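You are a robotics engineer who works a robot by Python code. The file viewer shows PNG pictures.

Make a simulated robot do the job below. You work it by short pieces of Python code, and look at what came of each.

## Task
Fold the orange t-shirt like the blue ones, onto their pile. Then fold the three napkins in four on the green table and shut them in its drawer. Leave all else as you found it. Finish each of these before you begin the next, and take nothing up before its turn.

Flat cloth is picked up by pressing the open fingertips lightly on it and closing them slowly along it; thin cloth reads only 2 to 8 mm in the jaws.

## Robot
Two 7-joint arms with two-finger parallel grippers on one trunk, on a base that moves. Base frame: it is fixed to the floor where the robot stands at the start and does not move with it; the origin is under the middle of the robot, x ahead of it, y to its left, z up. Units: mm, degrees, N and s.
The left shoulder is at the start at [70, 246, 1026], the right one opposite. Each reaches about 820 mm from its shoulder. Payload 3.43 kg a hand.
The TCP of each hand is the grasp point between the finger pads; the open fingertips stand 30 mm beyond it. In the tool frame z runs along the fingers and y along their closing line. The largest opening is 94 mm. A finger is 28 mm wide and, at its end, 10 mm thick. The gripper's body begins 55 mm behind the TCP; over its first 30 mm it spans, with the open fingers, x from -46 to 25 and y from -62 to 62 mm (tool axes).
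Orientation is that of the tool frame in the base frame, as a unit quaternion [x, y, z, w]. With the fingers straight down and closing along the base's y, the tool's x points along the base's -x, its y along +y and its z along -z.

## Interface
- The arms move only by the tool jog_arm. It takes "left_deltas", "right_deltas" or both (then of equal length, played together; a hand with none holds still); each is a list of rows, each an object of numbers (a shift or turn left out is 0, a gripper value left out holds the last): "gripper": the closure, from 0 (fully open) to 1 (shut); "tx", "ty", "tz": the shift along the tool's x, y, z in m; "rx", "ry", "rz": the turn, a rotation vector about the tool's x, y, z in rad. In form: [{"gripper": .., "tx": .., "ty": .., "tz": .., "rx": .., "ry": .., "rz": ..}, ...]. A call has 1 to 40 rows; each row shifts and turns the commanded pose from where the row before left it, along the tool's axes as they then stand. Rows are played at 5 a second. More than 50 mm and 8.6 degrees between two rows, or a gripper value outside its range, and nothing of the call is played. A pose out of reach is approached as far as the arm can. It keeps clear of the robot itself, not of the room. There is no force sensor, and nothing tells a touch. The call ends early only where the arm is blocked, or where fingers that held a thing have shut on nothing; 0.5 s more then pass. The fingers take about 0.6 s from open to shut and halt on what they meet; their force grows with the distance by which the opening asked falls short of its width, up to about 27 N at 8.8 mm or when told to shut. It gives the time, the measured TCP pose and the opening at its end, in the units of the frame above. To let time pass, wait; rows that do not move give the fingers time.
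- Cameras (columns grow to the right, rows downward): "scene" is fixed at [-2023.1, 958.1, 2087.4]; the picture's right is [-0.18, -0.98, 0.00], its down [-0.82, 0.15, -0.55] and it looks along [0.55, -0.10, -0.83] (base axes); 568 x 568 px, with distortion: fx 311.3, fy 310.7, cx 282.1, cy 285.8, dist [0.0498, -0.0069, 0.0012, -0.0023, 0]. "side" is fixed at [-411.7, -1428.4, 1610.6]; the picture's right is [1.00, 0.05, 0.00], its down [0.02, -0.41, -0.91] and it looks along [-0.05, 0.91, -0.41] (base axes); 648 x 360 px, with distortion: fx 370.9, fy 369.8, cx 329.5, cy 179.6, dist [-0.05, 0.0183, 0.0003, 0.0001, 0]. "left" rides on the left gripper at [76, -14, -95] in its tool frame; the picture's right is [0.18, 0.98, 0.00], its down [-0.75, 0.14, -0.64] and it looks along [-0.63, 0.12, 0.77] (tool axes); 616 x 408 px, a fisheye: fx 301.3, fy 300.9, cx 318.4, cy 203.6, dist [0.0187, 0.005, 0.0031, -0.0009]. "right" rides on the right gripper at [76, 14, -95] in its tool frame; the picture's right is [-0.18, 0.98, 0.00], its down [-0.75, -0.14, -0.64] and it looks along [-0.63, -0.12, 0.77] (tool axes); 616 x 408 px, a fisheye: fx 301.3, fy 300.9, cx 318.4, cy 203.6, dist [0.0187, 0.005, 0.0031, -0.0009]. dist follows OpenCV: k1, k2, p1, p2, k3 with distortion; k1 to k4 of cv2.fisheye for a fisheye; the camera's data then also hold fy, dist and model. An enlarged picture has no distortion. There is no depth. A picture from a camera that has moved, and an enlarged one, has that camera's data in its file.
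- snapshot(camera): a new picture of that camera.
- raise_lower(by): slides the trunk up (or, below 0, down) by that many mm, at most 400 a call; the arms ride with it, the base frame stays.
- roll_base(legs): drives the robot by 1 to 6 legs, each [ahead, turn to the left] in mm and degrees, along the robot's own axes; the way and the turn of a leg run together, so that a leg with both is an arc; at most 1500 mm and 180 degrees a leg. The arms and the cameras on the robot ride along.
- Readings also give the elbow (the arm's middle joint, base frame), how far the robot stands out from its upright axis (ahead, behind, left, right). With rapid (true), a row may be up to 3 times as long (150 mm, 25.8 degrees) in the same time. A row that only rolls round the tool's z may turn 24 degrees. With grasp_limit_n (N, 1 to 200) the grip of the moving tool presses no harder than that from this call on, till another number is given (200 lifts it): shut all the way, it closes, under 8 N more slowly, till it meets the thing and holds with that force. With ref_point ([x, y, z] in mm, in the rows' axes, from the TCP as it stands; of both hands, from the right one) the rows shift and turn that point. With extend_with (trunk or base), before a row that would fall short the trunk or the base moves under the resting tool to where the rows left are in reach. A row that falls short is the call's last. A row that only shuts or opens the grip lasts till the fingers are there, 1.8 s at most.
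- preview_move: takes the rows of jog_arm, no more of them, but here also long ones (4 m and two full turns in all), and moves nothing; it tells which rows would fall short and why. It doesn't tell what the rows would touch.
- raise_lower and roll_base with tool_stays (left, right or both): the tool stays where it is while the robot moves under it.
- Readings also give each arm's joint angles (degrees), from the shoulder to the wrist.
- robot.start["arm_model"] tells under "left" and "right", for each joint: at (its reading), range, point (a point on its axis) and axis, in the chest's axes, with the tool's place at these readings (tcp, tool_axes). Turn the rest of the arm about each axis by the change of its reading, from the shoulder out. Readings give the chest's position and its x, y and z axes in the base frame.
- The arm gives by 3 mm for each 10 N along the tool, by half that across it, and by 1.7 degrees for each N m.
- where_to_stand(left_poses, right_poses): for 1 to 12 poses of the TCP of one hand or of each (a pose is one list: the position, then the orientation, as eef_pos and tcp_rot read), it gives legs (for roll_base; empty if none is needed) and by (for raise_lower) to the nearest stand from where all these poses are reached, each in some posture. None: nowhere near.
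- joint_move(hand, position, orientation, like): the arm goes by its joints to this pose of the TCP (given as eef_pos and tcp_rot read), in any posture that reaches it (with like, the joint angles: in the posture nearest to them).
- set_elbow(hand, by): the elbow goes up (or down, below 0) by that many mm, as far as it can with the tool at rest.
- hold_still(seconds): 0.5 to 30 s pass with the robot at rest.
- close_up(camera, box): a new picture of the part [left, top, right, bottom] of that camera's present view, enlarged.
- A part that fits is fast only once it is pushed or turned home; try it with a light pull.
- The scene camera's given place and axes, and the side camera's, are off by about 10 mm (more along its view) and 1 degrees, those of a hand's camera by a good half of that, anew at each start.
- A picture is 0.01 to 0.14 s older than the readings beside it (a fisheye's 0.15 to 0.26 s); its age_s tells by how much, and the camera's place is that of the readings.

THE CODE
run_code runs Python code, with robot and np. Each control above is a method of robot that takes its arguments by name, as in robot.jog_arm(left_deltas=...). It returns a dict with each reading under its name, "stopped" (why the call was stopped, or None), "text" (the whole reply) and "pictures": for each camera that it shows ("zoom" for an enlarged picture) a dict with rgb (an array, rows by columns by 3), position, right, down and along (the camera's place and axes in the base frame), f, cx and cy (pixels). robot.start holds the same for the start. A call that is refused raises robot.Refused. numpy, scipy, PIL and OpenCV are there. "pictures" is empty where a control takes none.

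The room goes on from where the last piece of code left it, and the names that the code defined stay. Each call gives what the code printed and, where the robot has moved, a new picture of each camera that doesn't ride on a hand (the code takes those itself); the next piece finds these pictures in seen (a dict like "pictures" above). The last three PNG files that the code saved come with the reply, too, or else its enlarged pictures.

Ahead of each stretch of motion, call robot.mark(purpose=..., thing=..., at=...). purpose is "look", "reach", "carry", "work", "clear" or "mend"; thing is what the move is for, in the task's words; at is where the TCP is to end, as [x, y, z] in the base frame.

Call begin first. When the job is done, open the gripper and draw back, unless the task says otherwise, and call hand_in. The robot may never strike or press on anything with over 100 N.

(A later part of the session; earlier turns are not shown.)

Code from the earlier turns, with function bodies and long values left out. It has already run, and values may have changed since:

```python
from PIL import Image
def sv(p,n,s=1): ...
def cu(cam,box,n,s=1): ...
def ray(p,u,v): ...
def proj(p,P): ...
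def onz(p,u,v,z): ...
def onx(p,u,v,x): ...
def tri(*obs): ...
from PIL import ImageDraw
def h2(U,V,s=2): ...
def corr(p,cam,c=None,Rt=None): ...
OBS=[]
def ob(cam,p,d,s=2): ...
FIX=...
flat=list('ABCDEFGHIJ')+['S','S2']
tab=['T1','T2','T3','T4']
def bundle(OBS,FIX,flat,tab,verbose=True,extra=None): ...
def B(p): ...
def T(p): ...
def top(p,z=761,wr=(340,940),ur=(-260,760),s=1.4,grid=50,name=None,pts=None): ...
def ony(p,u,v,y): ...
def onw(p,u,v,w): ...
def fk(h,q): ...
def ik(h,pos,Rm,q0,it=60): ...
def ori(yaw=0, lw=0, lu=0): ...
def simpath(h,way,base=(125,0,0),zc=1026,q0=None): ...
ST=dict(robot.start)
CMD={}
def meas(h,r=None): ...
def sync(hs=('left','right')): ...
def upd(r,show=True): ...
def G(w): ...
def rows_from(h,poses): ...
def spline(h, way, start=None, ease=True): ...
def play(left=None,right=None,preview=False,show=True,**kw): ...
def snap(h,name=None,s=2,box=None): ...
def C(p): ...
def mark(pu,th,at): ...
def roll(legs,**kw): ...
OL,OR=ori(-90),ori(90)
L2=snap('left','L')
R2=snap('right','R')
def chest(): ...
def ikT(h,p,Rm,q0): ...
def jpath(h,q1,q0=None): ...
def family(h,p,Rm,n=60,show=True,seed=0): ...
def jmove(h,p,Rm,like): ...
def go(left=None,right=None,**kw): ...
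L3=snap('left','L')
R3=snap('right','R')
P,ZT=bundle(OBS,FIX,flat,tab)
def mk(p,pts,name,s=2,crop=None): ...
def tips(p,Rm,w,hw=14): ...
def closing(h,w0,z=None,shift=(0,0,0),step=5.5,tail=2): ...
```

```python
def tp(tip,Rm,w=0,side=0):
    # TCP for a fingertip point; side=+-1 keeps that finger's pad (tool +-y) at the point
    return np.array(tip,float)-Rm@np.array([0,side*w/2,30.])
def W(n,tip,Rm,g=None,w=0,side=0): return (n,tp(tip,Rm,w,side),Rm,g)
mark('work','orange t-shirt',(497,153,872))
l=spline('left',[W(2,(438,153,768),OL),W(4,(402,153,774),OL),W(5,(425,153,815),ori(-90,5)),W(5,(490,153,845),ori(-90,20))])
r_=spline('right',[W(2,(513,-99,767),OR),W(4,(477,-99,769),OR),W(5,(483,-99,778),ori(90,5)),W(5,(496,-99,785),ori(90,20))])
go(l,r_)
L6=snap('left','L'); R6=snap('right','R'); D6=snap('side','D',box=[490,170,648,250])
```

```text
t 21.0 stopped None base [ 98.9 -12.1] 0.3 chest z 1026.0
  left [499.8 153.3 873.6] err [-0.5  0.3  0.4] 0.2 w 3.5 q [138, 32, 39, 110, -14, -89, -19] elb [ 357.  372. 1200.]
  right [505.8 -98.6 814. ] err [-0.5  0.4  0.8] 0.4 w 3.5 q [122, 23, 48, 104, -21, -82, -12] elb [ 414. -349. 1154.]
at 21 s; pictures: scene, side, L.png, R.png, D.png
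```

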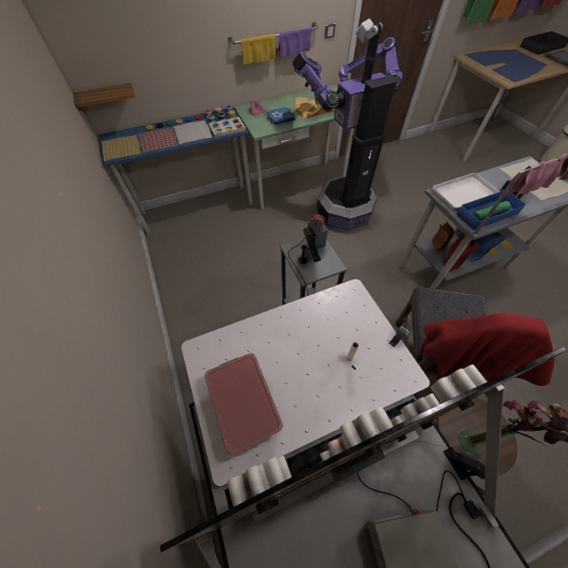

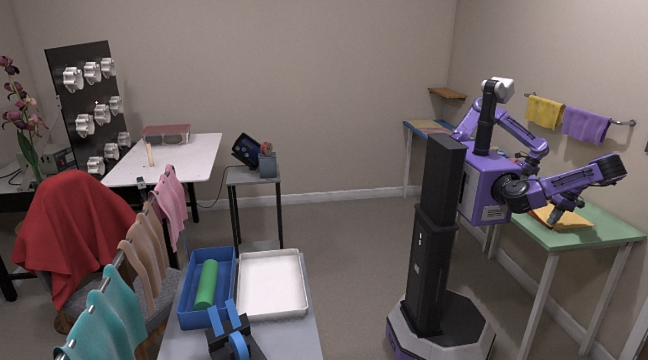

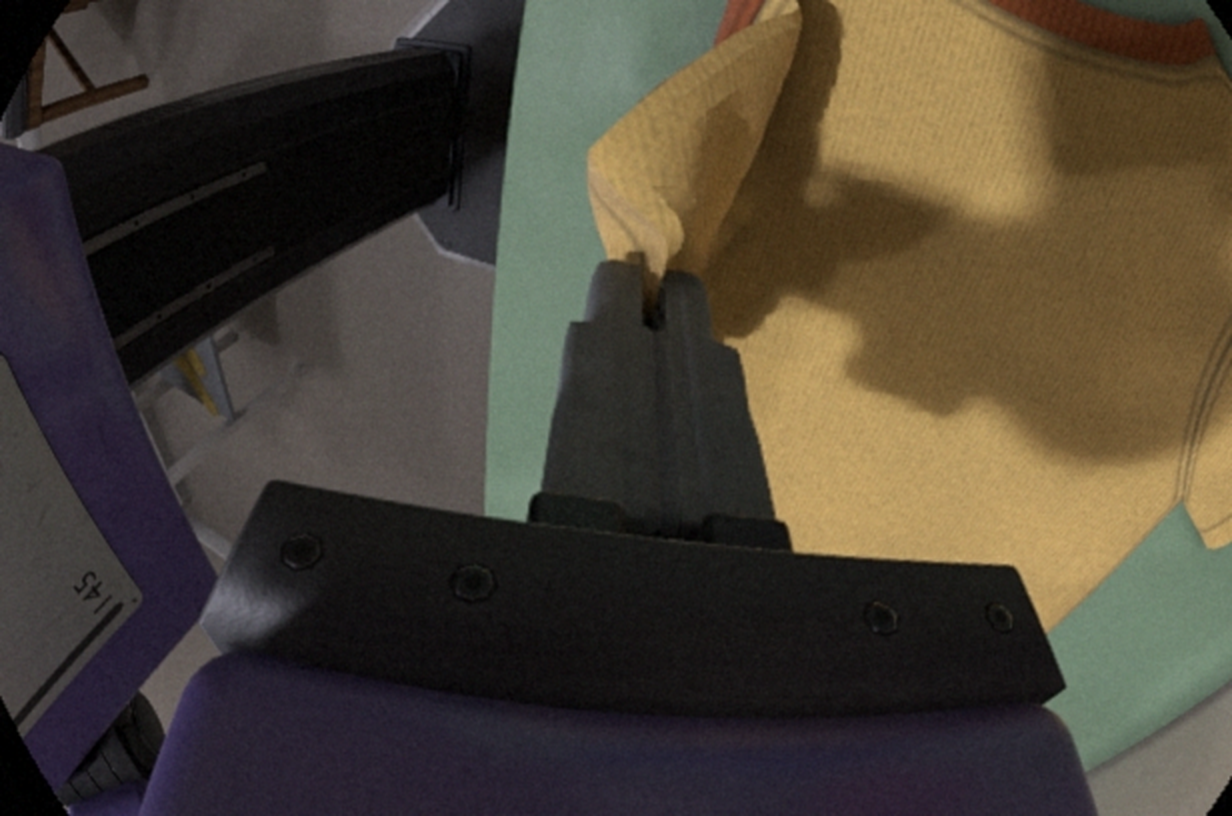

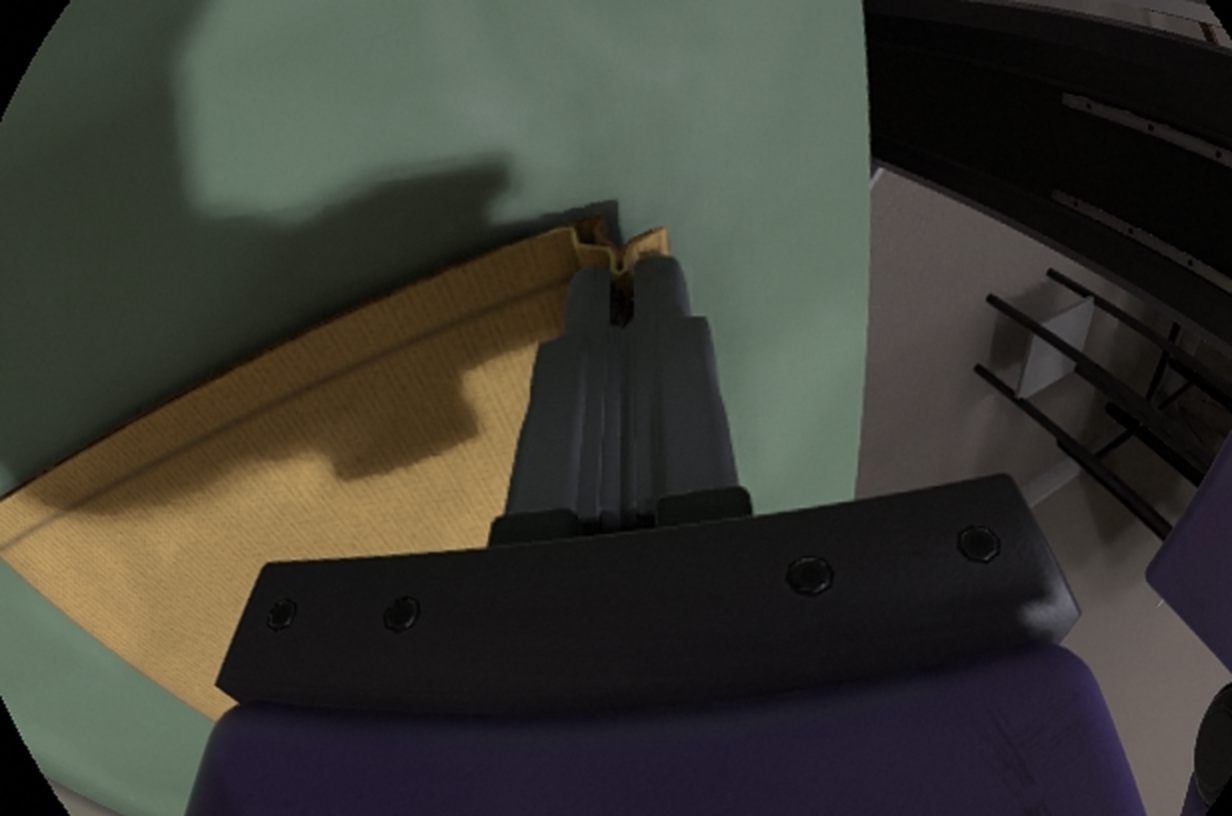

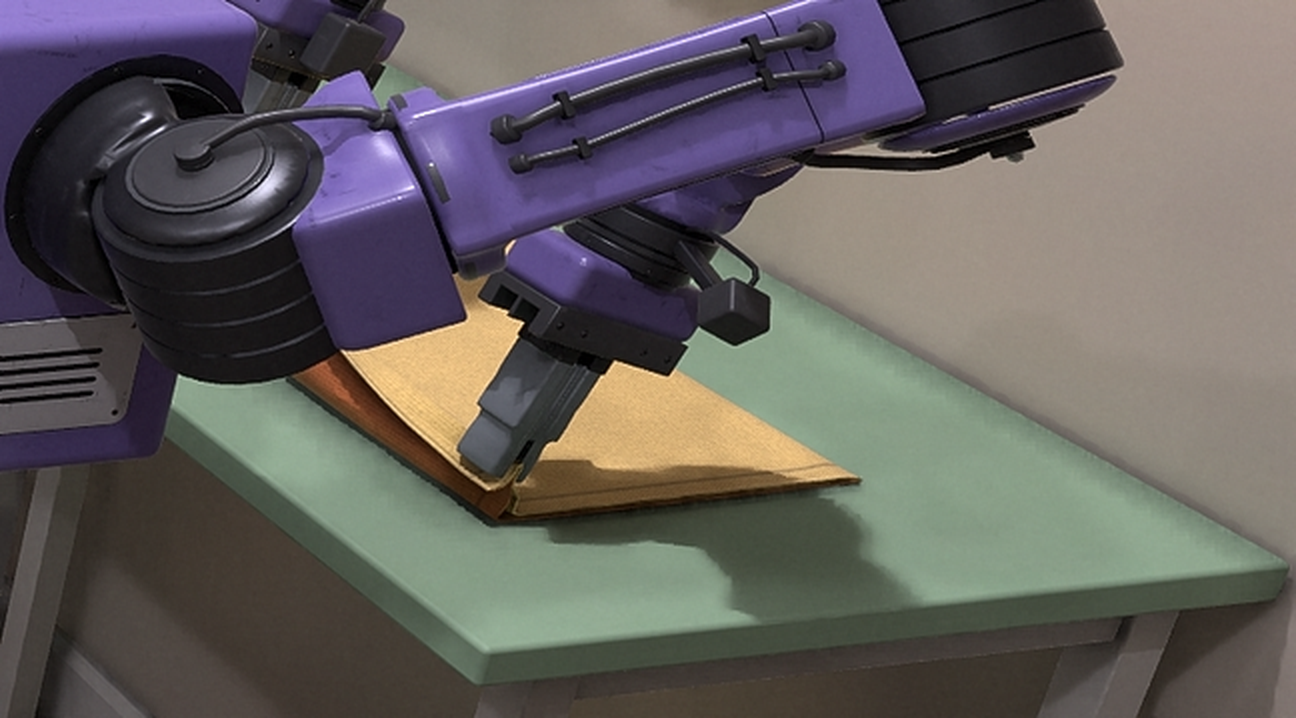

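```python
a=snap('right','R',box=[250,70,370,170]); 
top(C(D6),name='tD',ur=(-260,400),s=1.8)
S6=snap('scene','S',box=[280,85,335,130])
print('B',T(onz(C(D6),*h2(860,480),762)),'J',T(onz(C(L6),*h2(1203,18),762)),'D',T(onz(C(L6),*h2(1183,503),762)))
```

```text
B [ 730.7 -111.2  762. ] J [621.1 283.7 762. ] D [727.7 119.6 762. ]
at 21 s; pictures: R.png, tD.png, S.png
```

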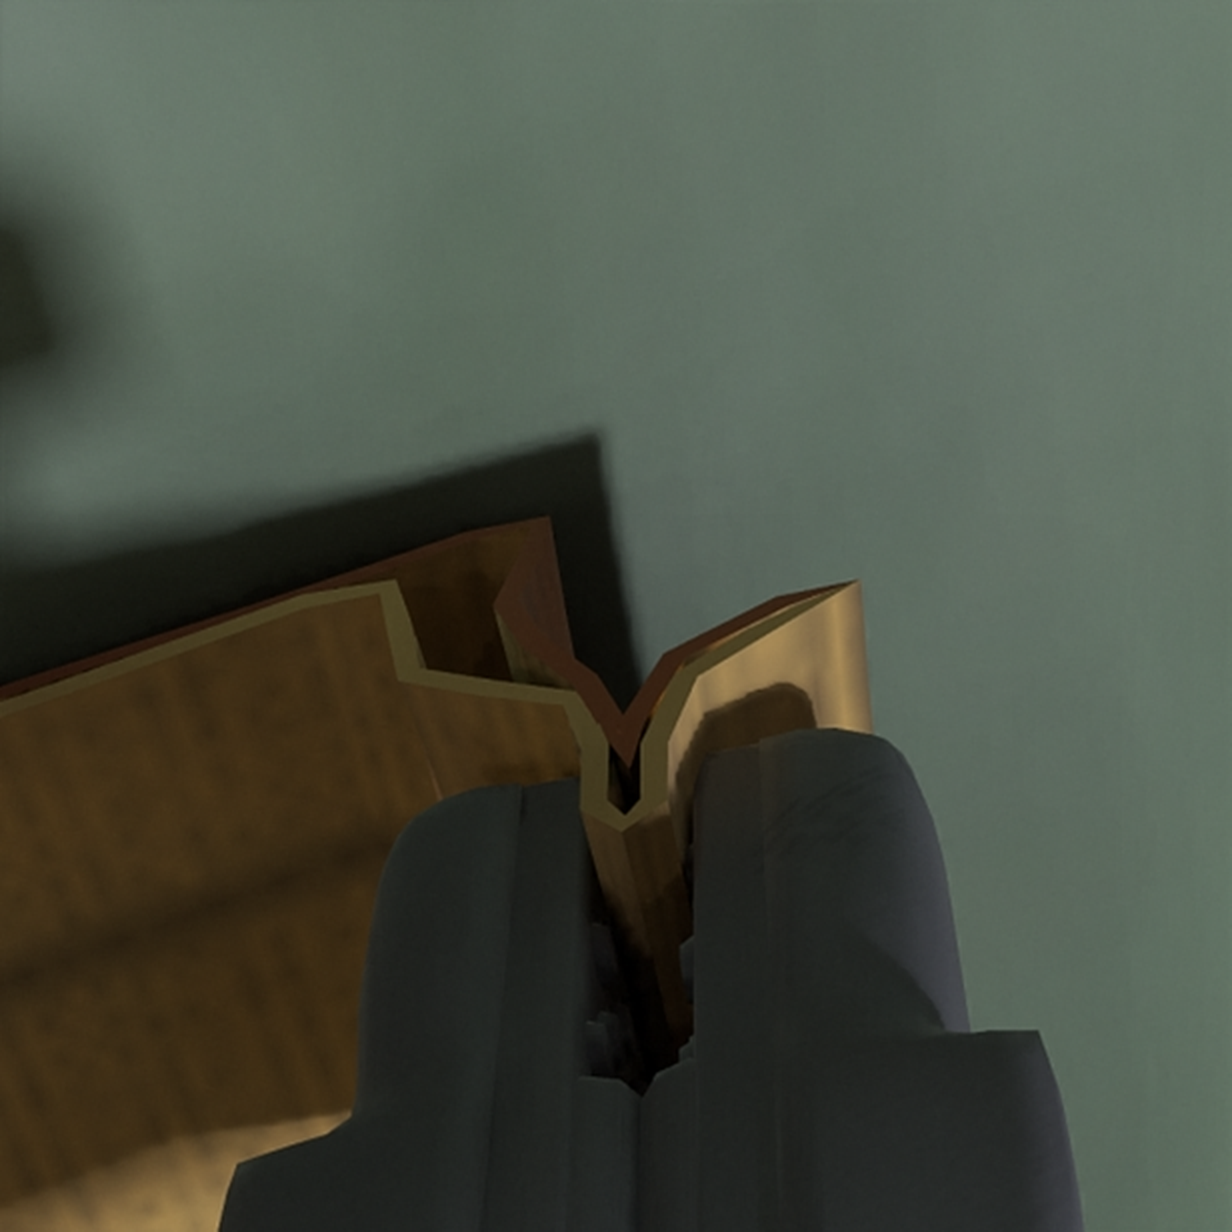

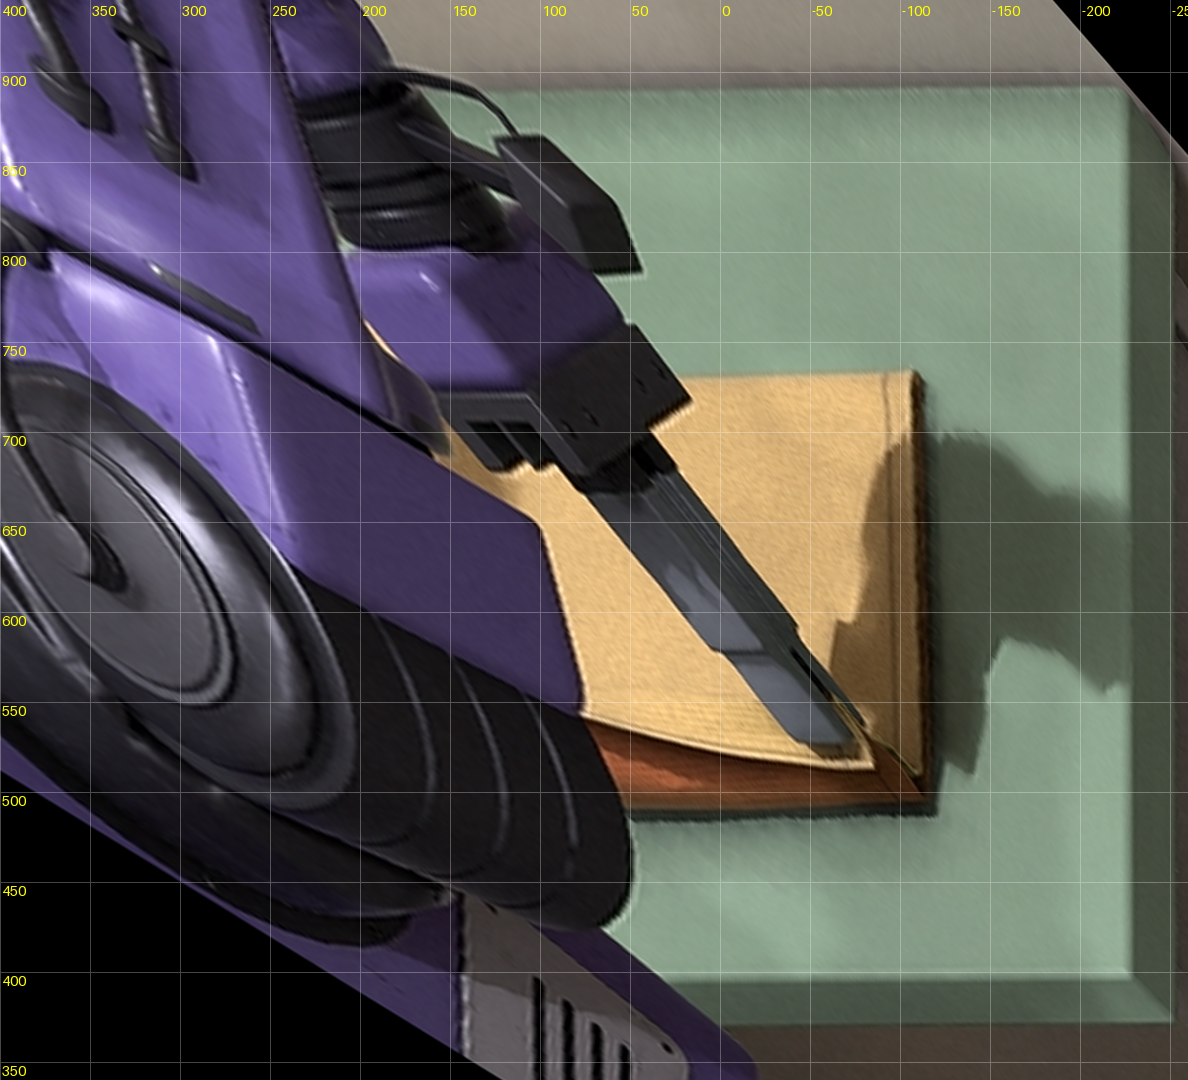

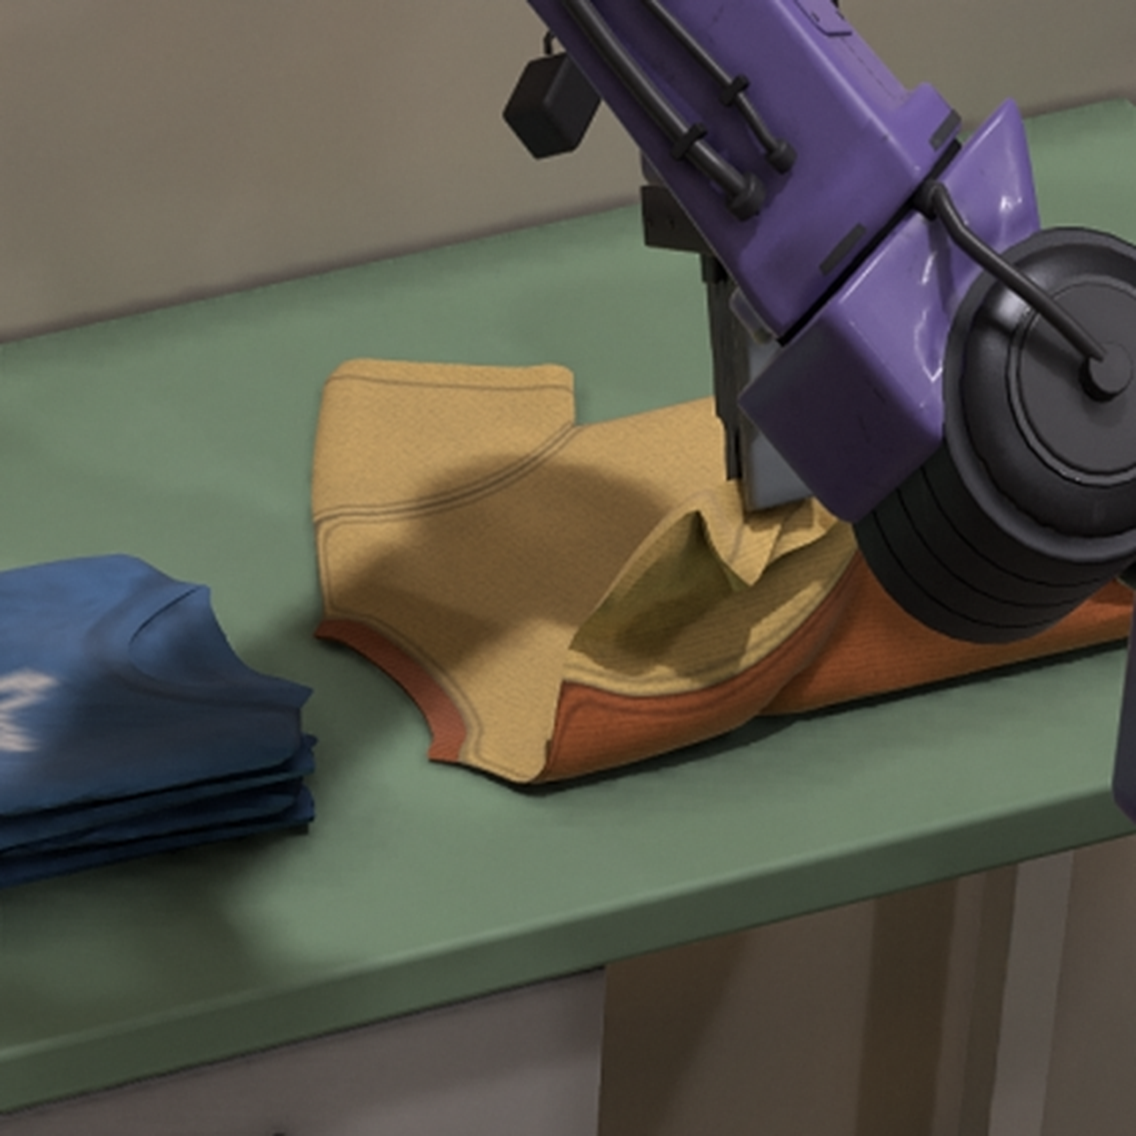

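```python
mark('work','orange t-shirt',(608,153,795))
l=spline('left',[W(4,(552,153,818),ori(-90,36)),W(4,(588,153,775),ori(-90,46))])
r_=spline('right',[W(4,(512,-99,782),ori(90,36)),W(4,(523,-99,774),ori(90,46))])
go(l,r_)
L7=snap('left','L',box=[200,40,460,240]); R7=snap('right','R',box=[200,40,460,240]); S7=snap('scene','S',box=[280,85,335,130])
```

```text
t 23.3 stopped None base [ 98.9 -12.1] 0.3 chest z 1026.0
  left [609.1 153.4 795.7] err [-0.4  0.4 -0.1] 0.3 w 3.5 q [101, 8, 37, 49, 24, -134, -18] elb [ 455.  259. 1060.]
  right [544.5 -98.8 795.4] err [-0.1  0.2  0.6] 0.3 w 3.5 q [105, 11, 46, 70, 12, -117, -14] elb [ 452. -291. 1083.]
at 27 s; pictures: scene, side, L.png, R.png, S.png
```

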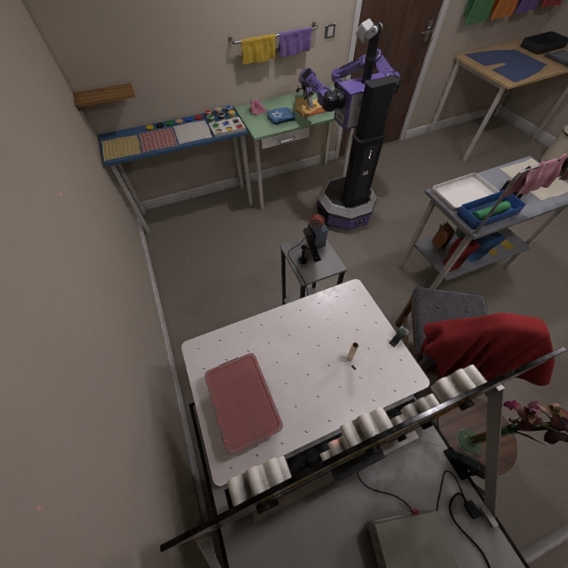

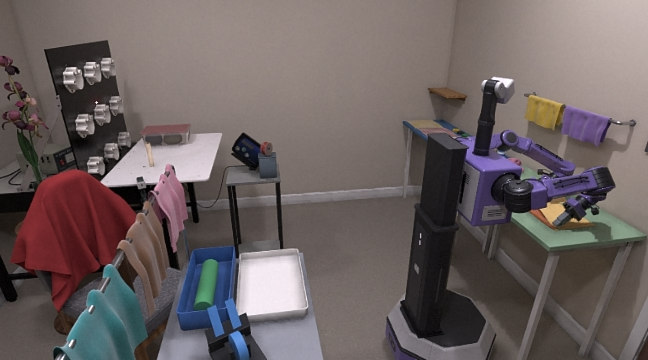

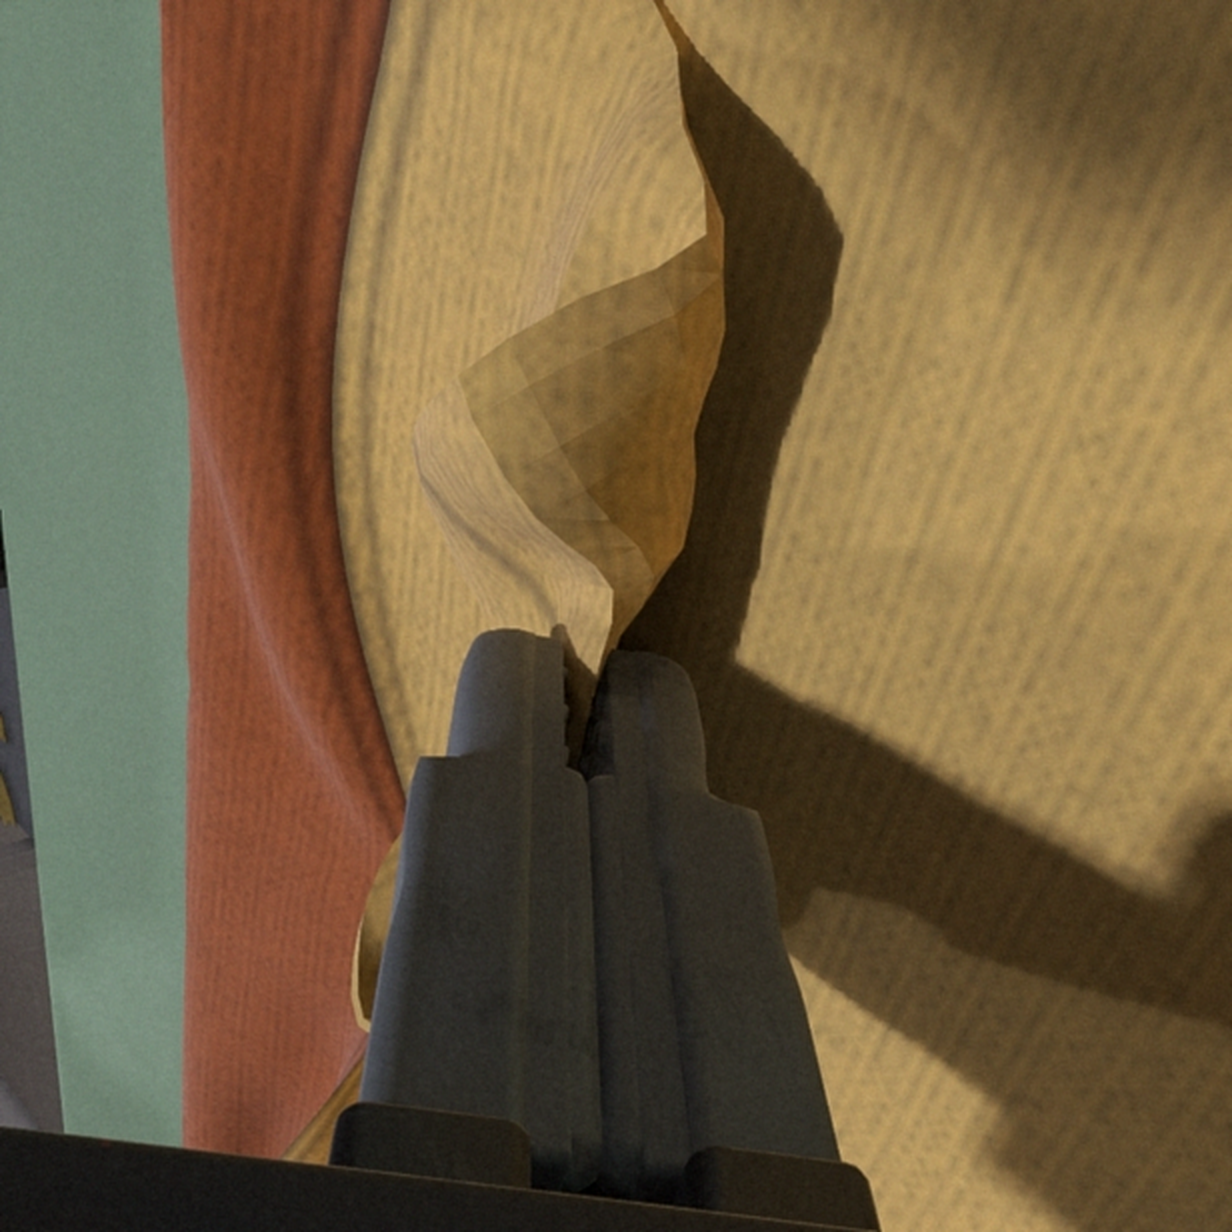

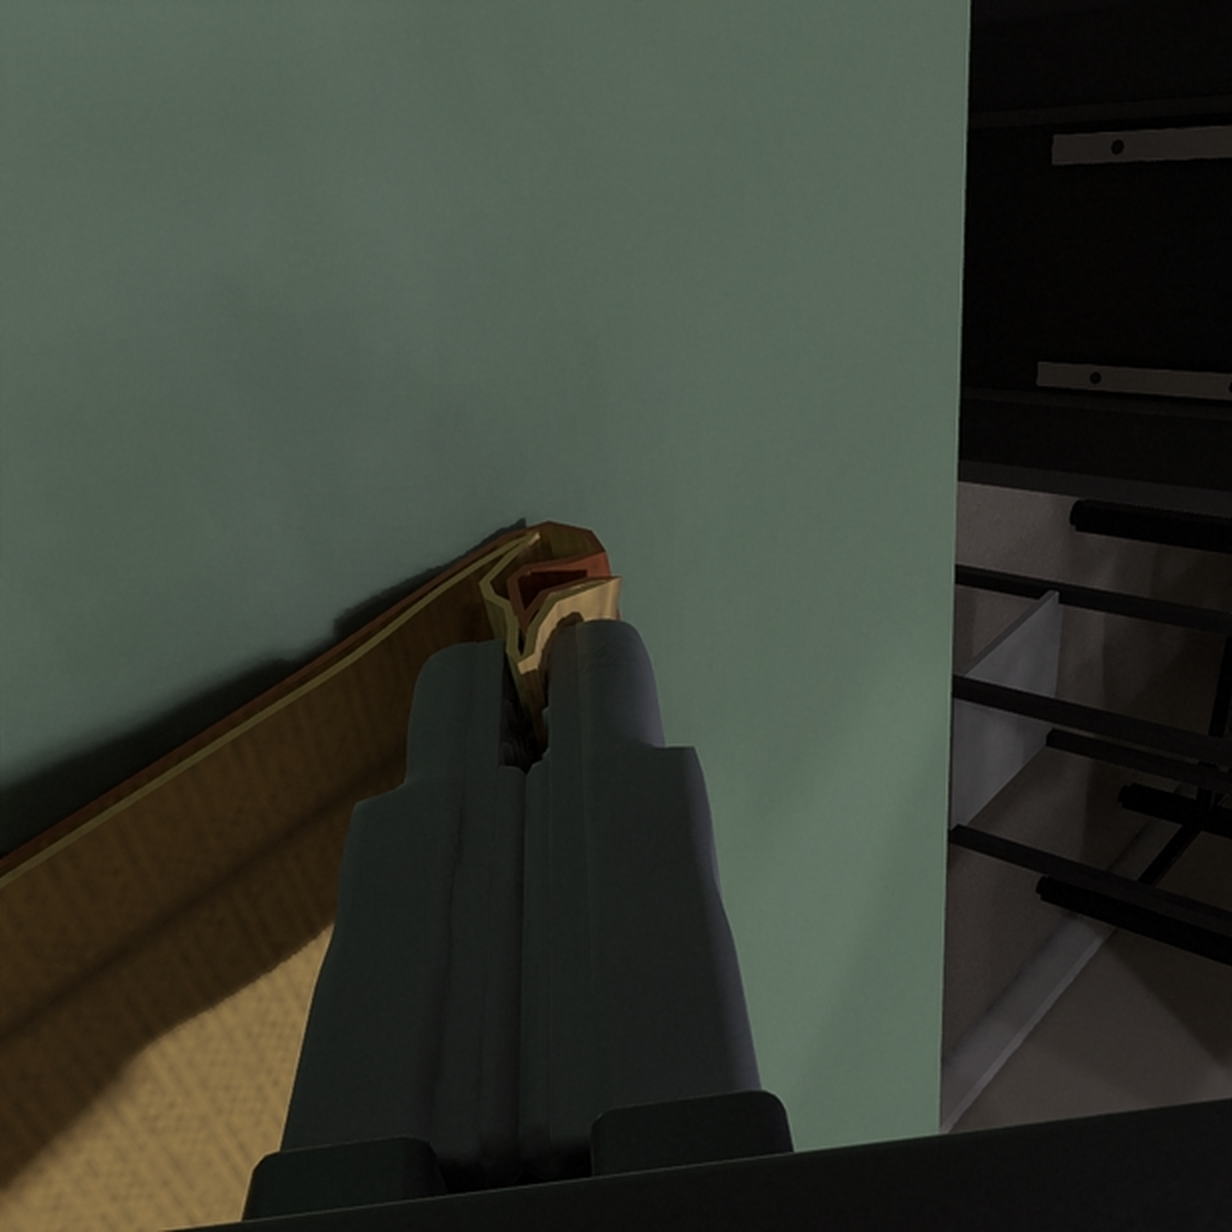

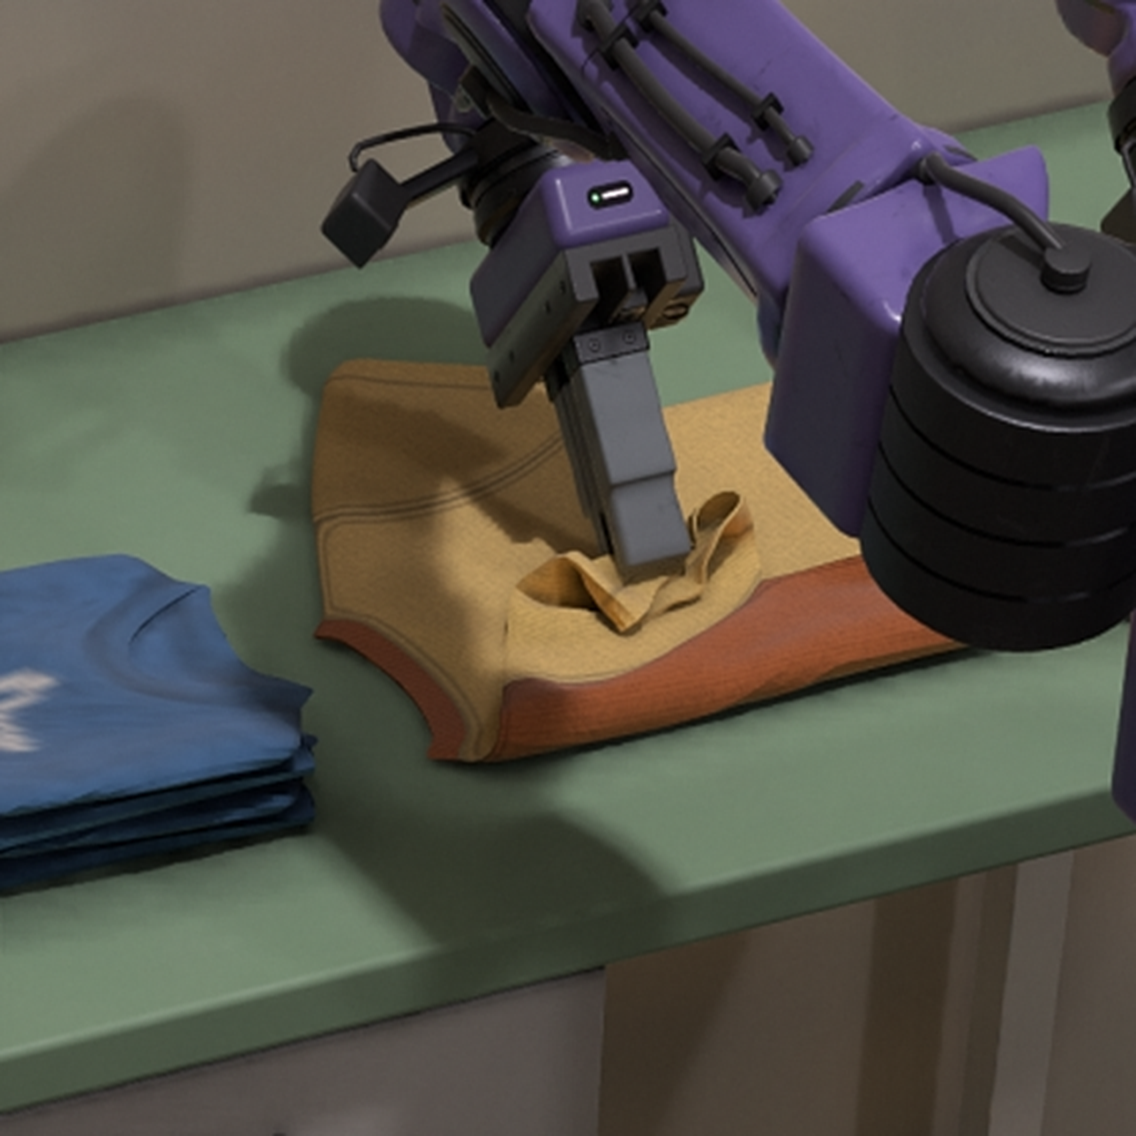

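```python
L7=snap('left'); R7=snap('right')
a=top(C(L7),z=766,wr=(420,760),ur=(-150,330),s=2,grid=20); b=top(C(R7),z=766,wr=(420,760),ur=(-150,330),s=2,grid=20); c=top(C(S7),z=764,wr=(420,760),ur=(-150,330),s=2,grid=20)
def cat(ims,name,vert=False):
    if vert:
        o=Image.new('RGB',(max(i.width for i in ims),sum(i.height for i in ims))); y=0
        for i in ims: o.paste(i,(0,y)); y+=i.height
    else:
        o=Image.new('RGB',(sum(i.width for i in ims),max(i.height for i in ims))); x=0
        for i in ims: o.paste(i,(x,0)); x+=i.width
    o.save(name+'.png')
cat([a,b],'t',True); c.save('tS.png')
```

```text
at 32 s; pictures: t.png, tS.png
```

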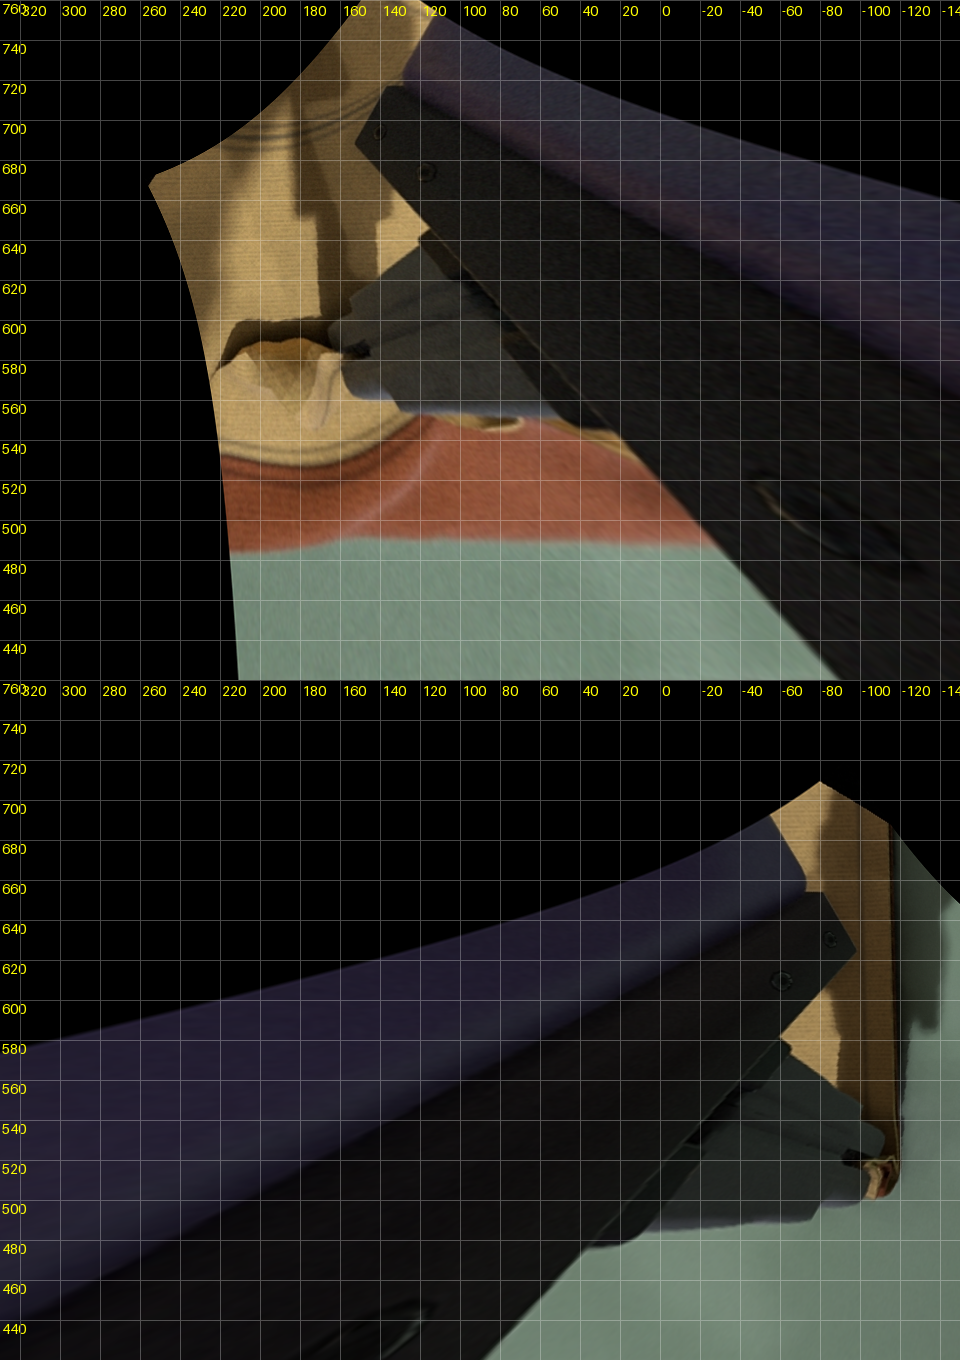

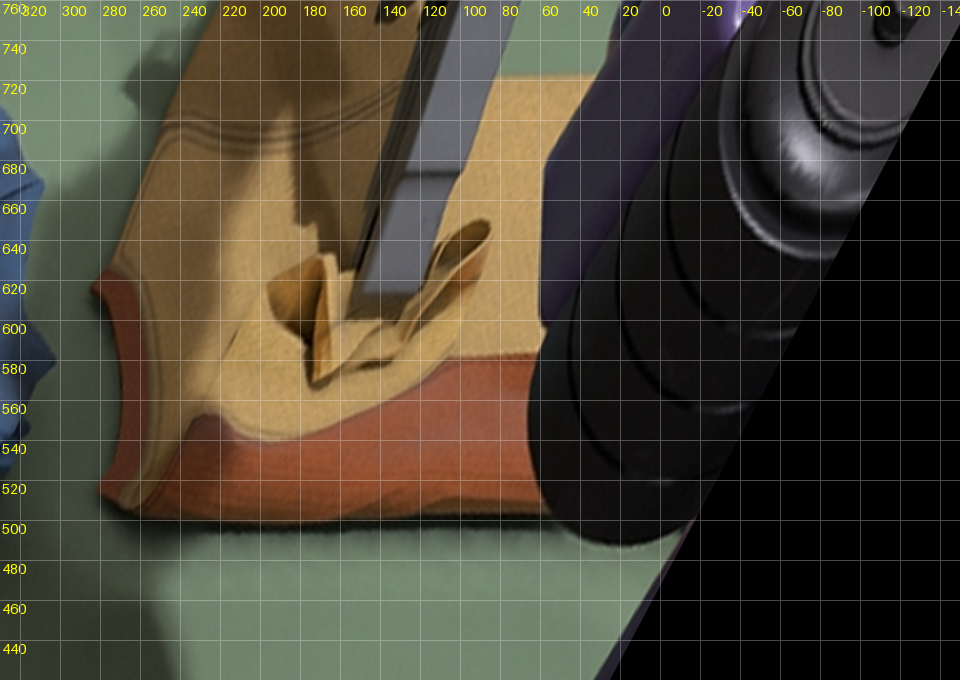

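```python
mark('clear','orange t-shirt',(595,153,815))
l=spline('left',[W(4,(594,153,775),ori(-90,46),G(56),56,1)],ease=False)
r_=spline('right',[W(4,(529,-99,774),ori(90,46),G(56),56,-1)],ease=False)
go(l,r_)
L8=snap('left','L',box=[200,40,460,240]); R8=snap('right','R',box=[200,40,460,240]); S8=snap('scene','S',box=[280,85,335,130])
```

```text
t 34.4 stopped None base [ 99.  -12.1] 0.3 chest z 1025.9
  left [595.3 152.8 816. ] err [-0.9 -0.2  0. ] 0.1 w 56.3 q [106, 10, 37, 57, 23, -131, -18] elb [ 449.  272. 1085.]
  right [530.6 -98.7 815.1] err [-0.5  0.3  0.1] 0.5 w 56.0 q [109, 13, 47, 76, 12, -116, -12] elb [ 447. -301. 1101.]
at 34 s; pictures: scene, side, L.png, R.png, S.png
```

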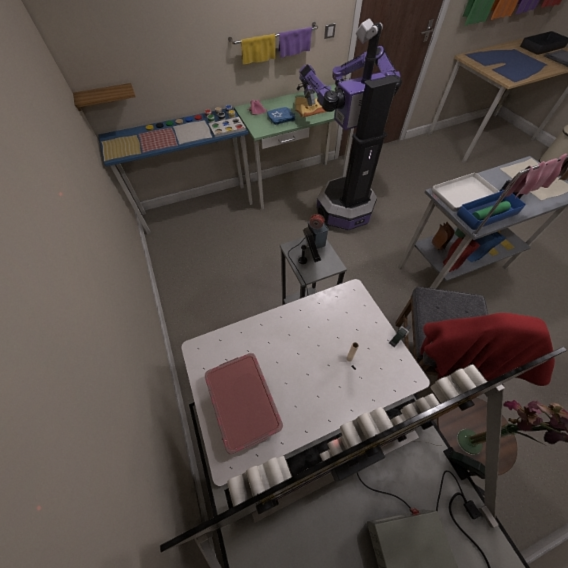

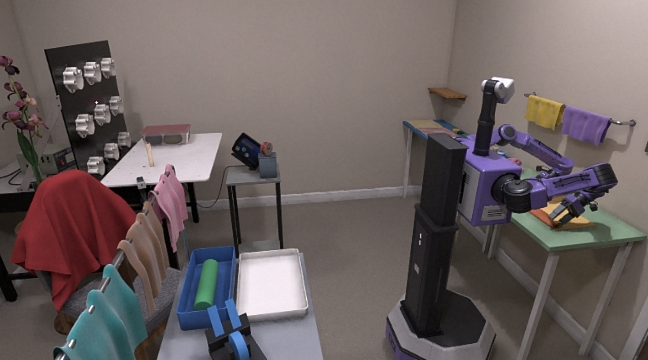

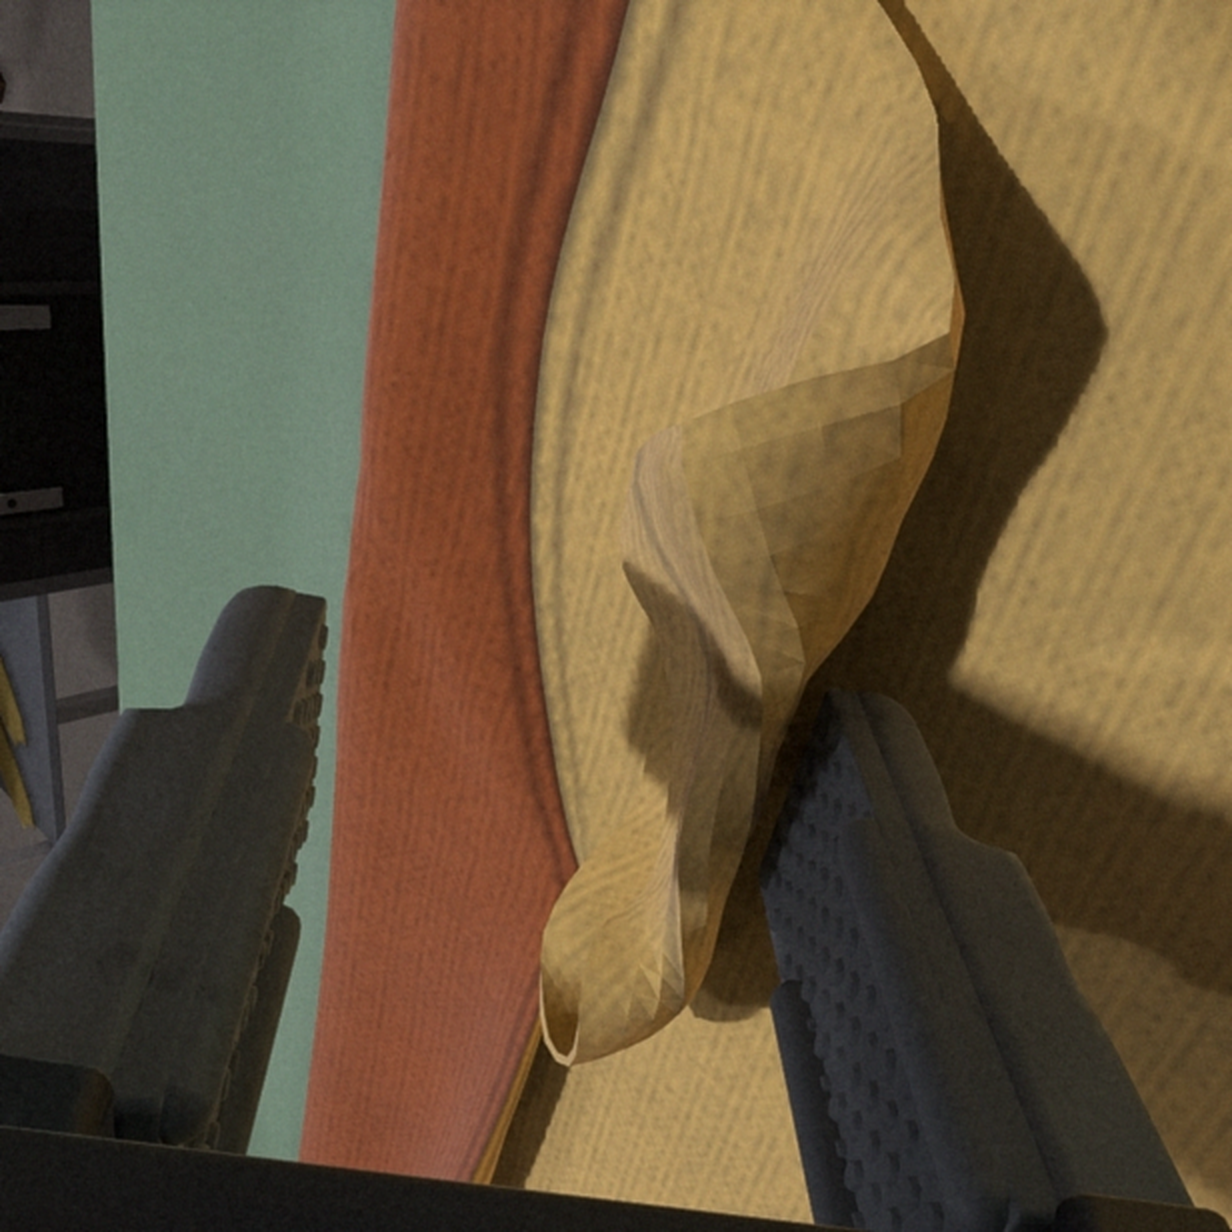

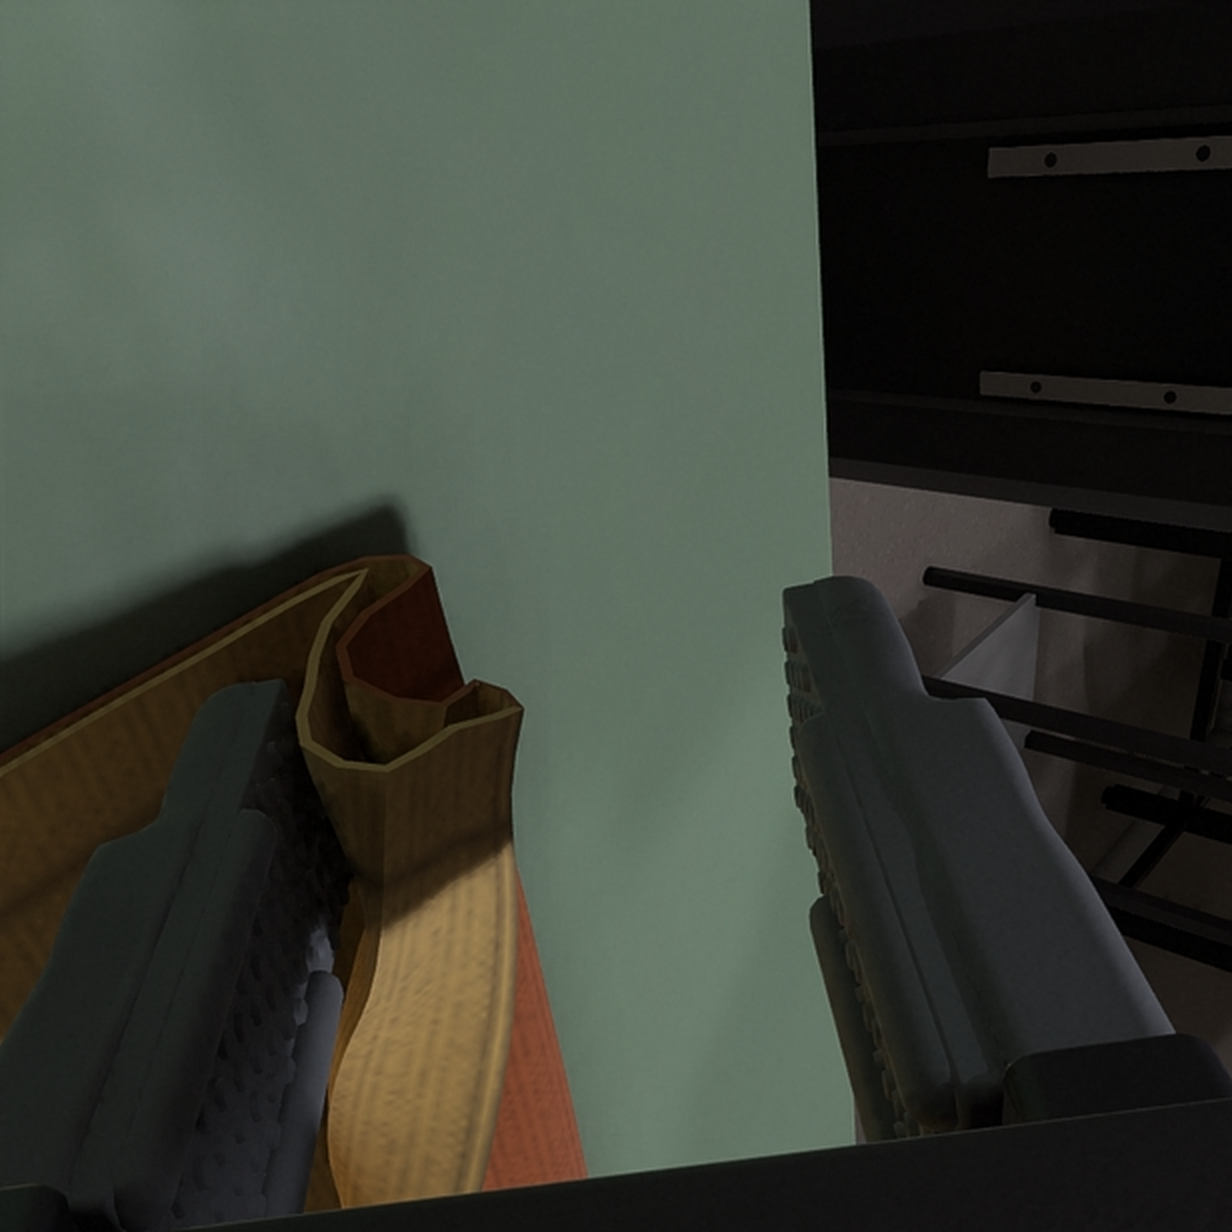

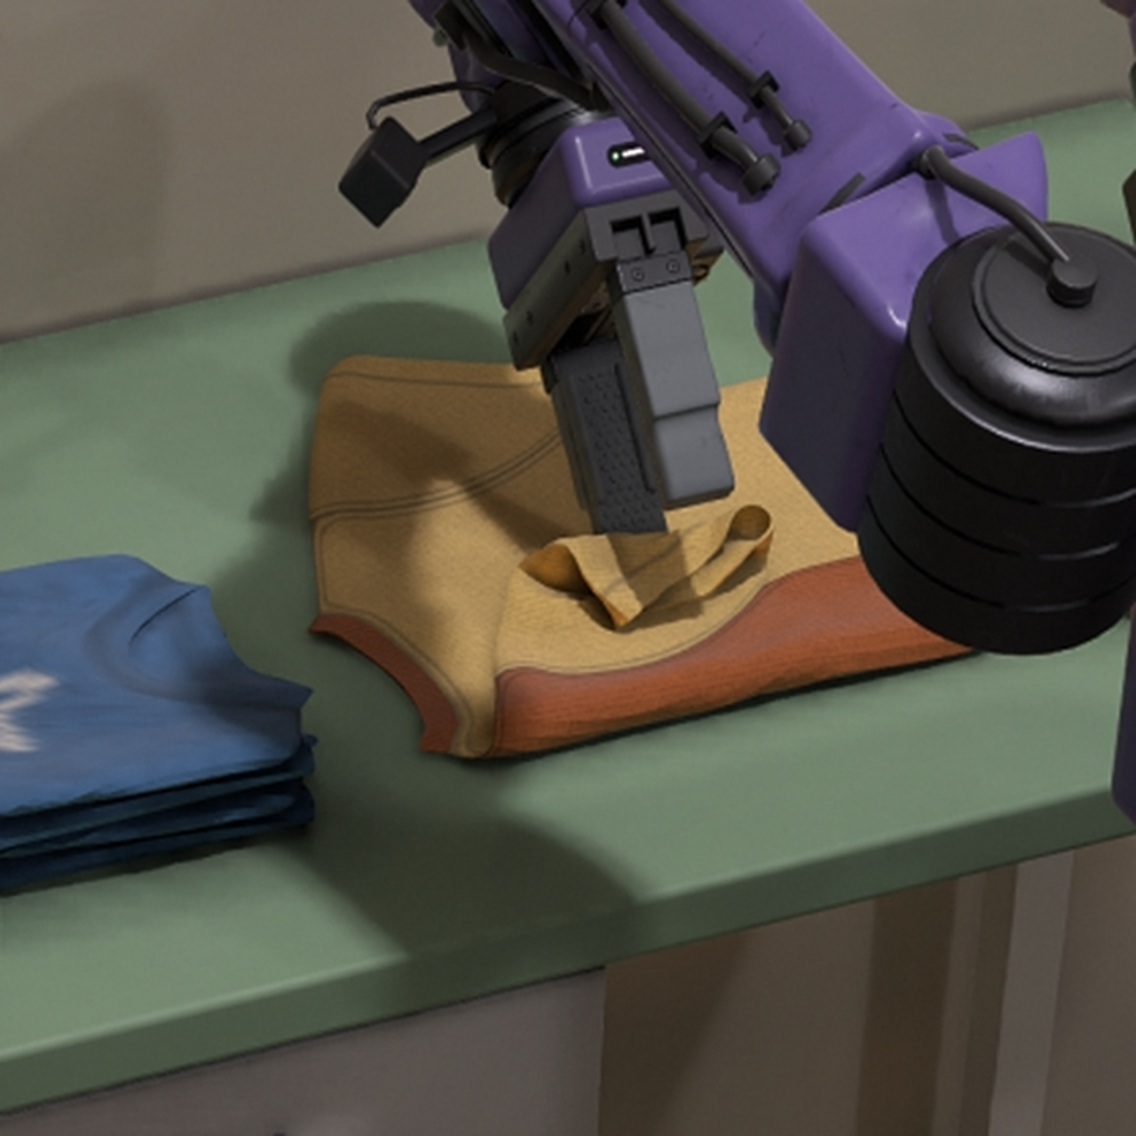

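```python
mark('work','orange t-shirt',(690,160,800))
l=spline('left',[W(3,(603,155,777),ori(-90,23),None,56,1),W(3,(548,158,779),ori(-90,0),None,56,-1),W(4,(590,158,774),OL,None,56,-1),W(6,(660,158,769),OL,None,56,-1)])
r_=spline('right',[W(3,(542,-99,779),ori(90,23),None,56,-1),W(3,(490,-99,786),ori(90,0),None,56,1),W(4,(525,-99,778),OR,None,56,1),W(6,(580,-99,768),OR,None,56,1)])
go(l,r_)
L9=snap('left','L'); R9=snap('right','R'); S9=snap('scene','S',box=[280,85,335,130])
```

```text
t 38.2 stopped None base [ 98.9 -12.1] 0.3 chest z 1025.9
  left [687.6 158.1 799.3] err [-0.4  0.1  0.3] 0.3 w 56.3 q [116, 20, 41, 76, -32, -73, -34] elb [ 426.  317. 1130.]
  right [607.5 -98.7 798.4] err [-0.5  0.3  0.4] 0.3 w 56.0 q [120, 19, 46, 95, -40, -69, -15] elb [ 422. -329. 1149.]
at 38 s; pictures: scene, side, L.png, R.png, S.png
```

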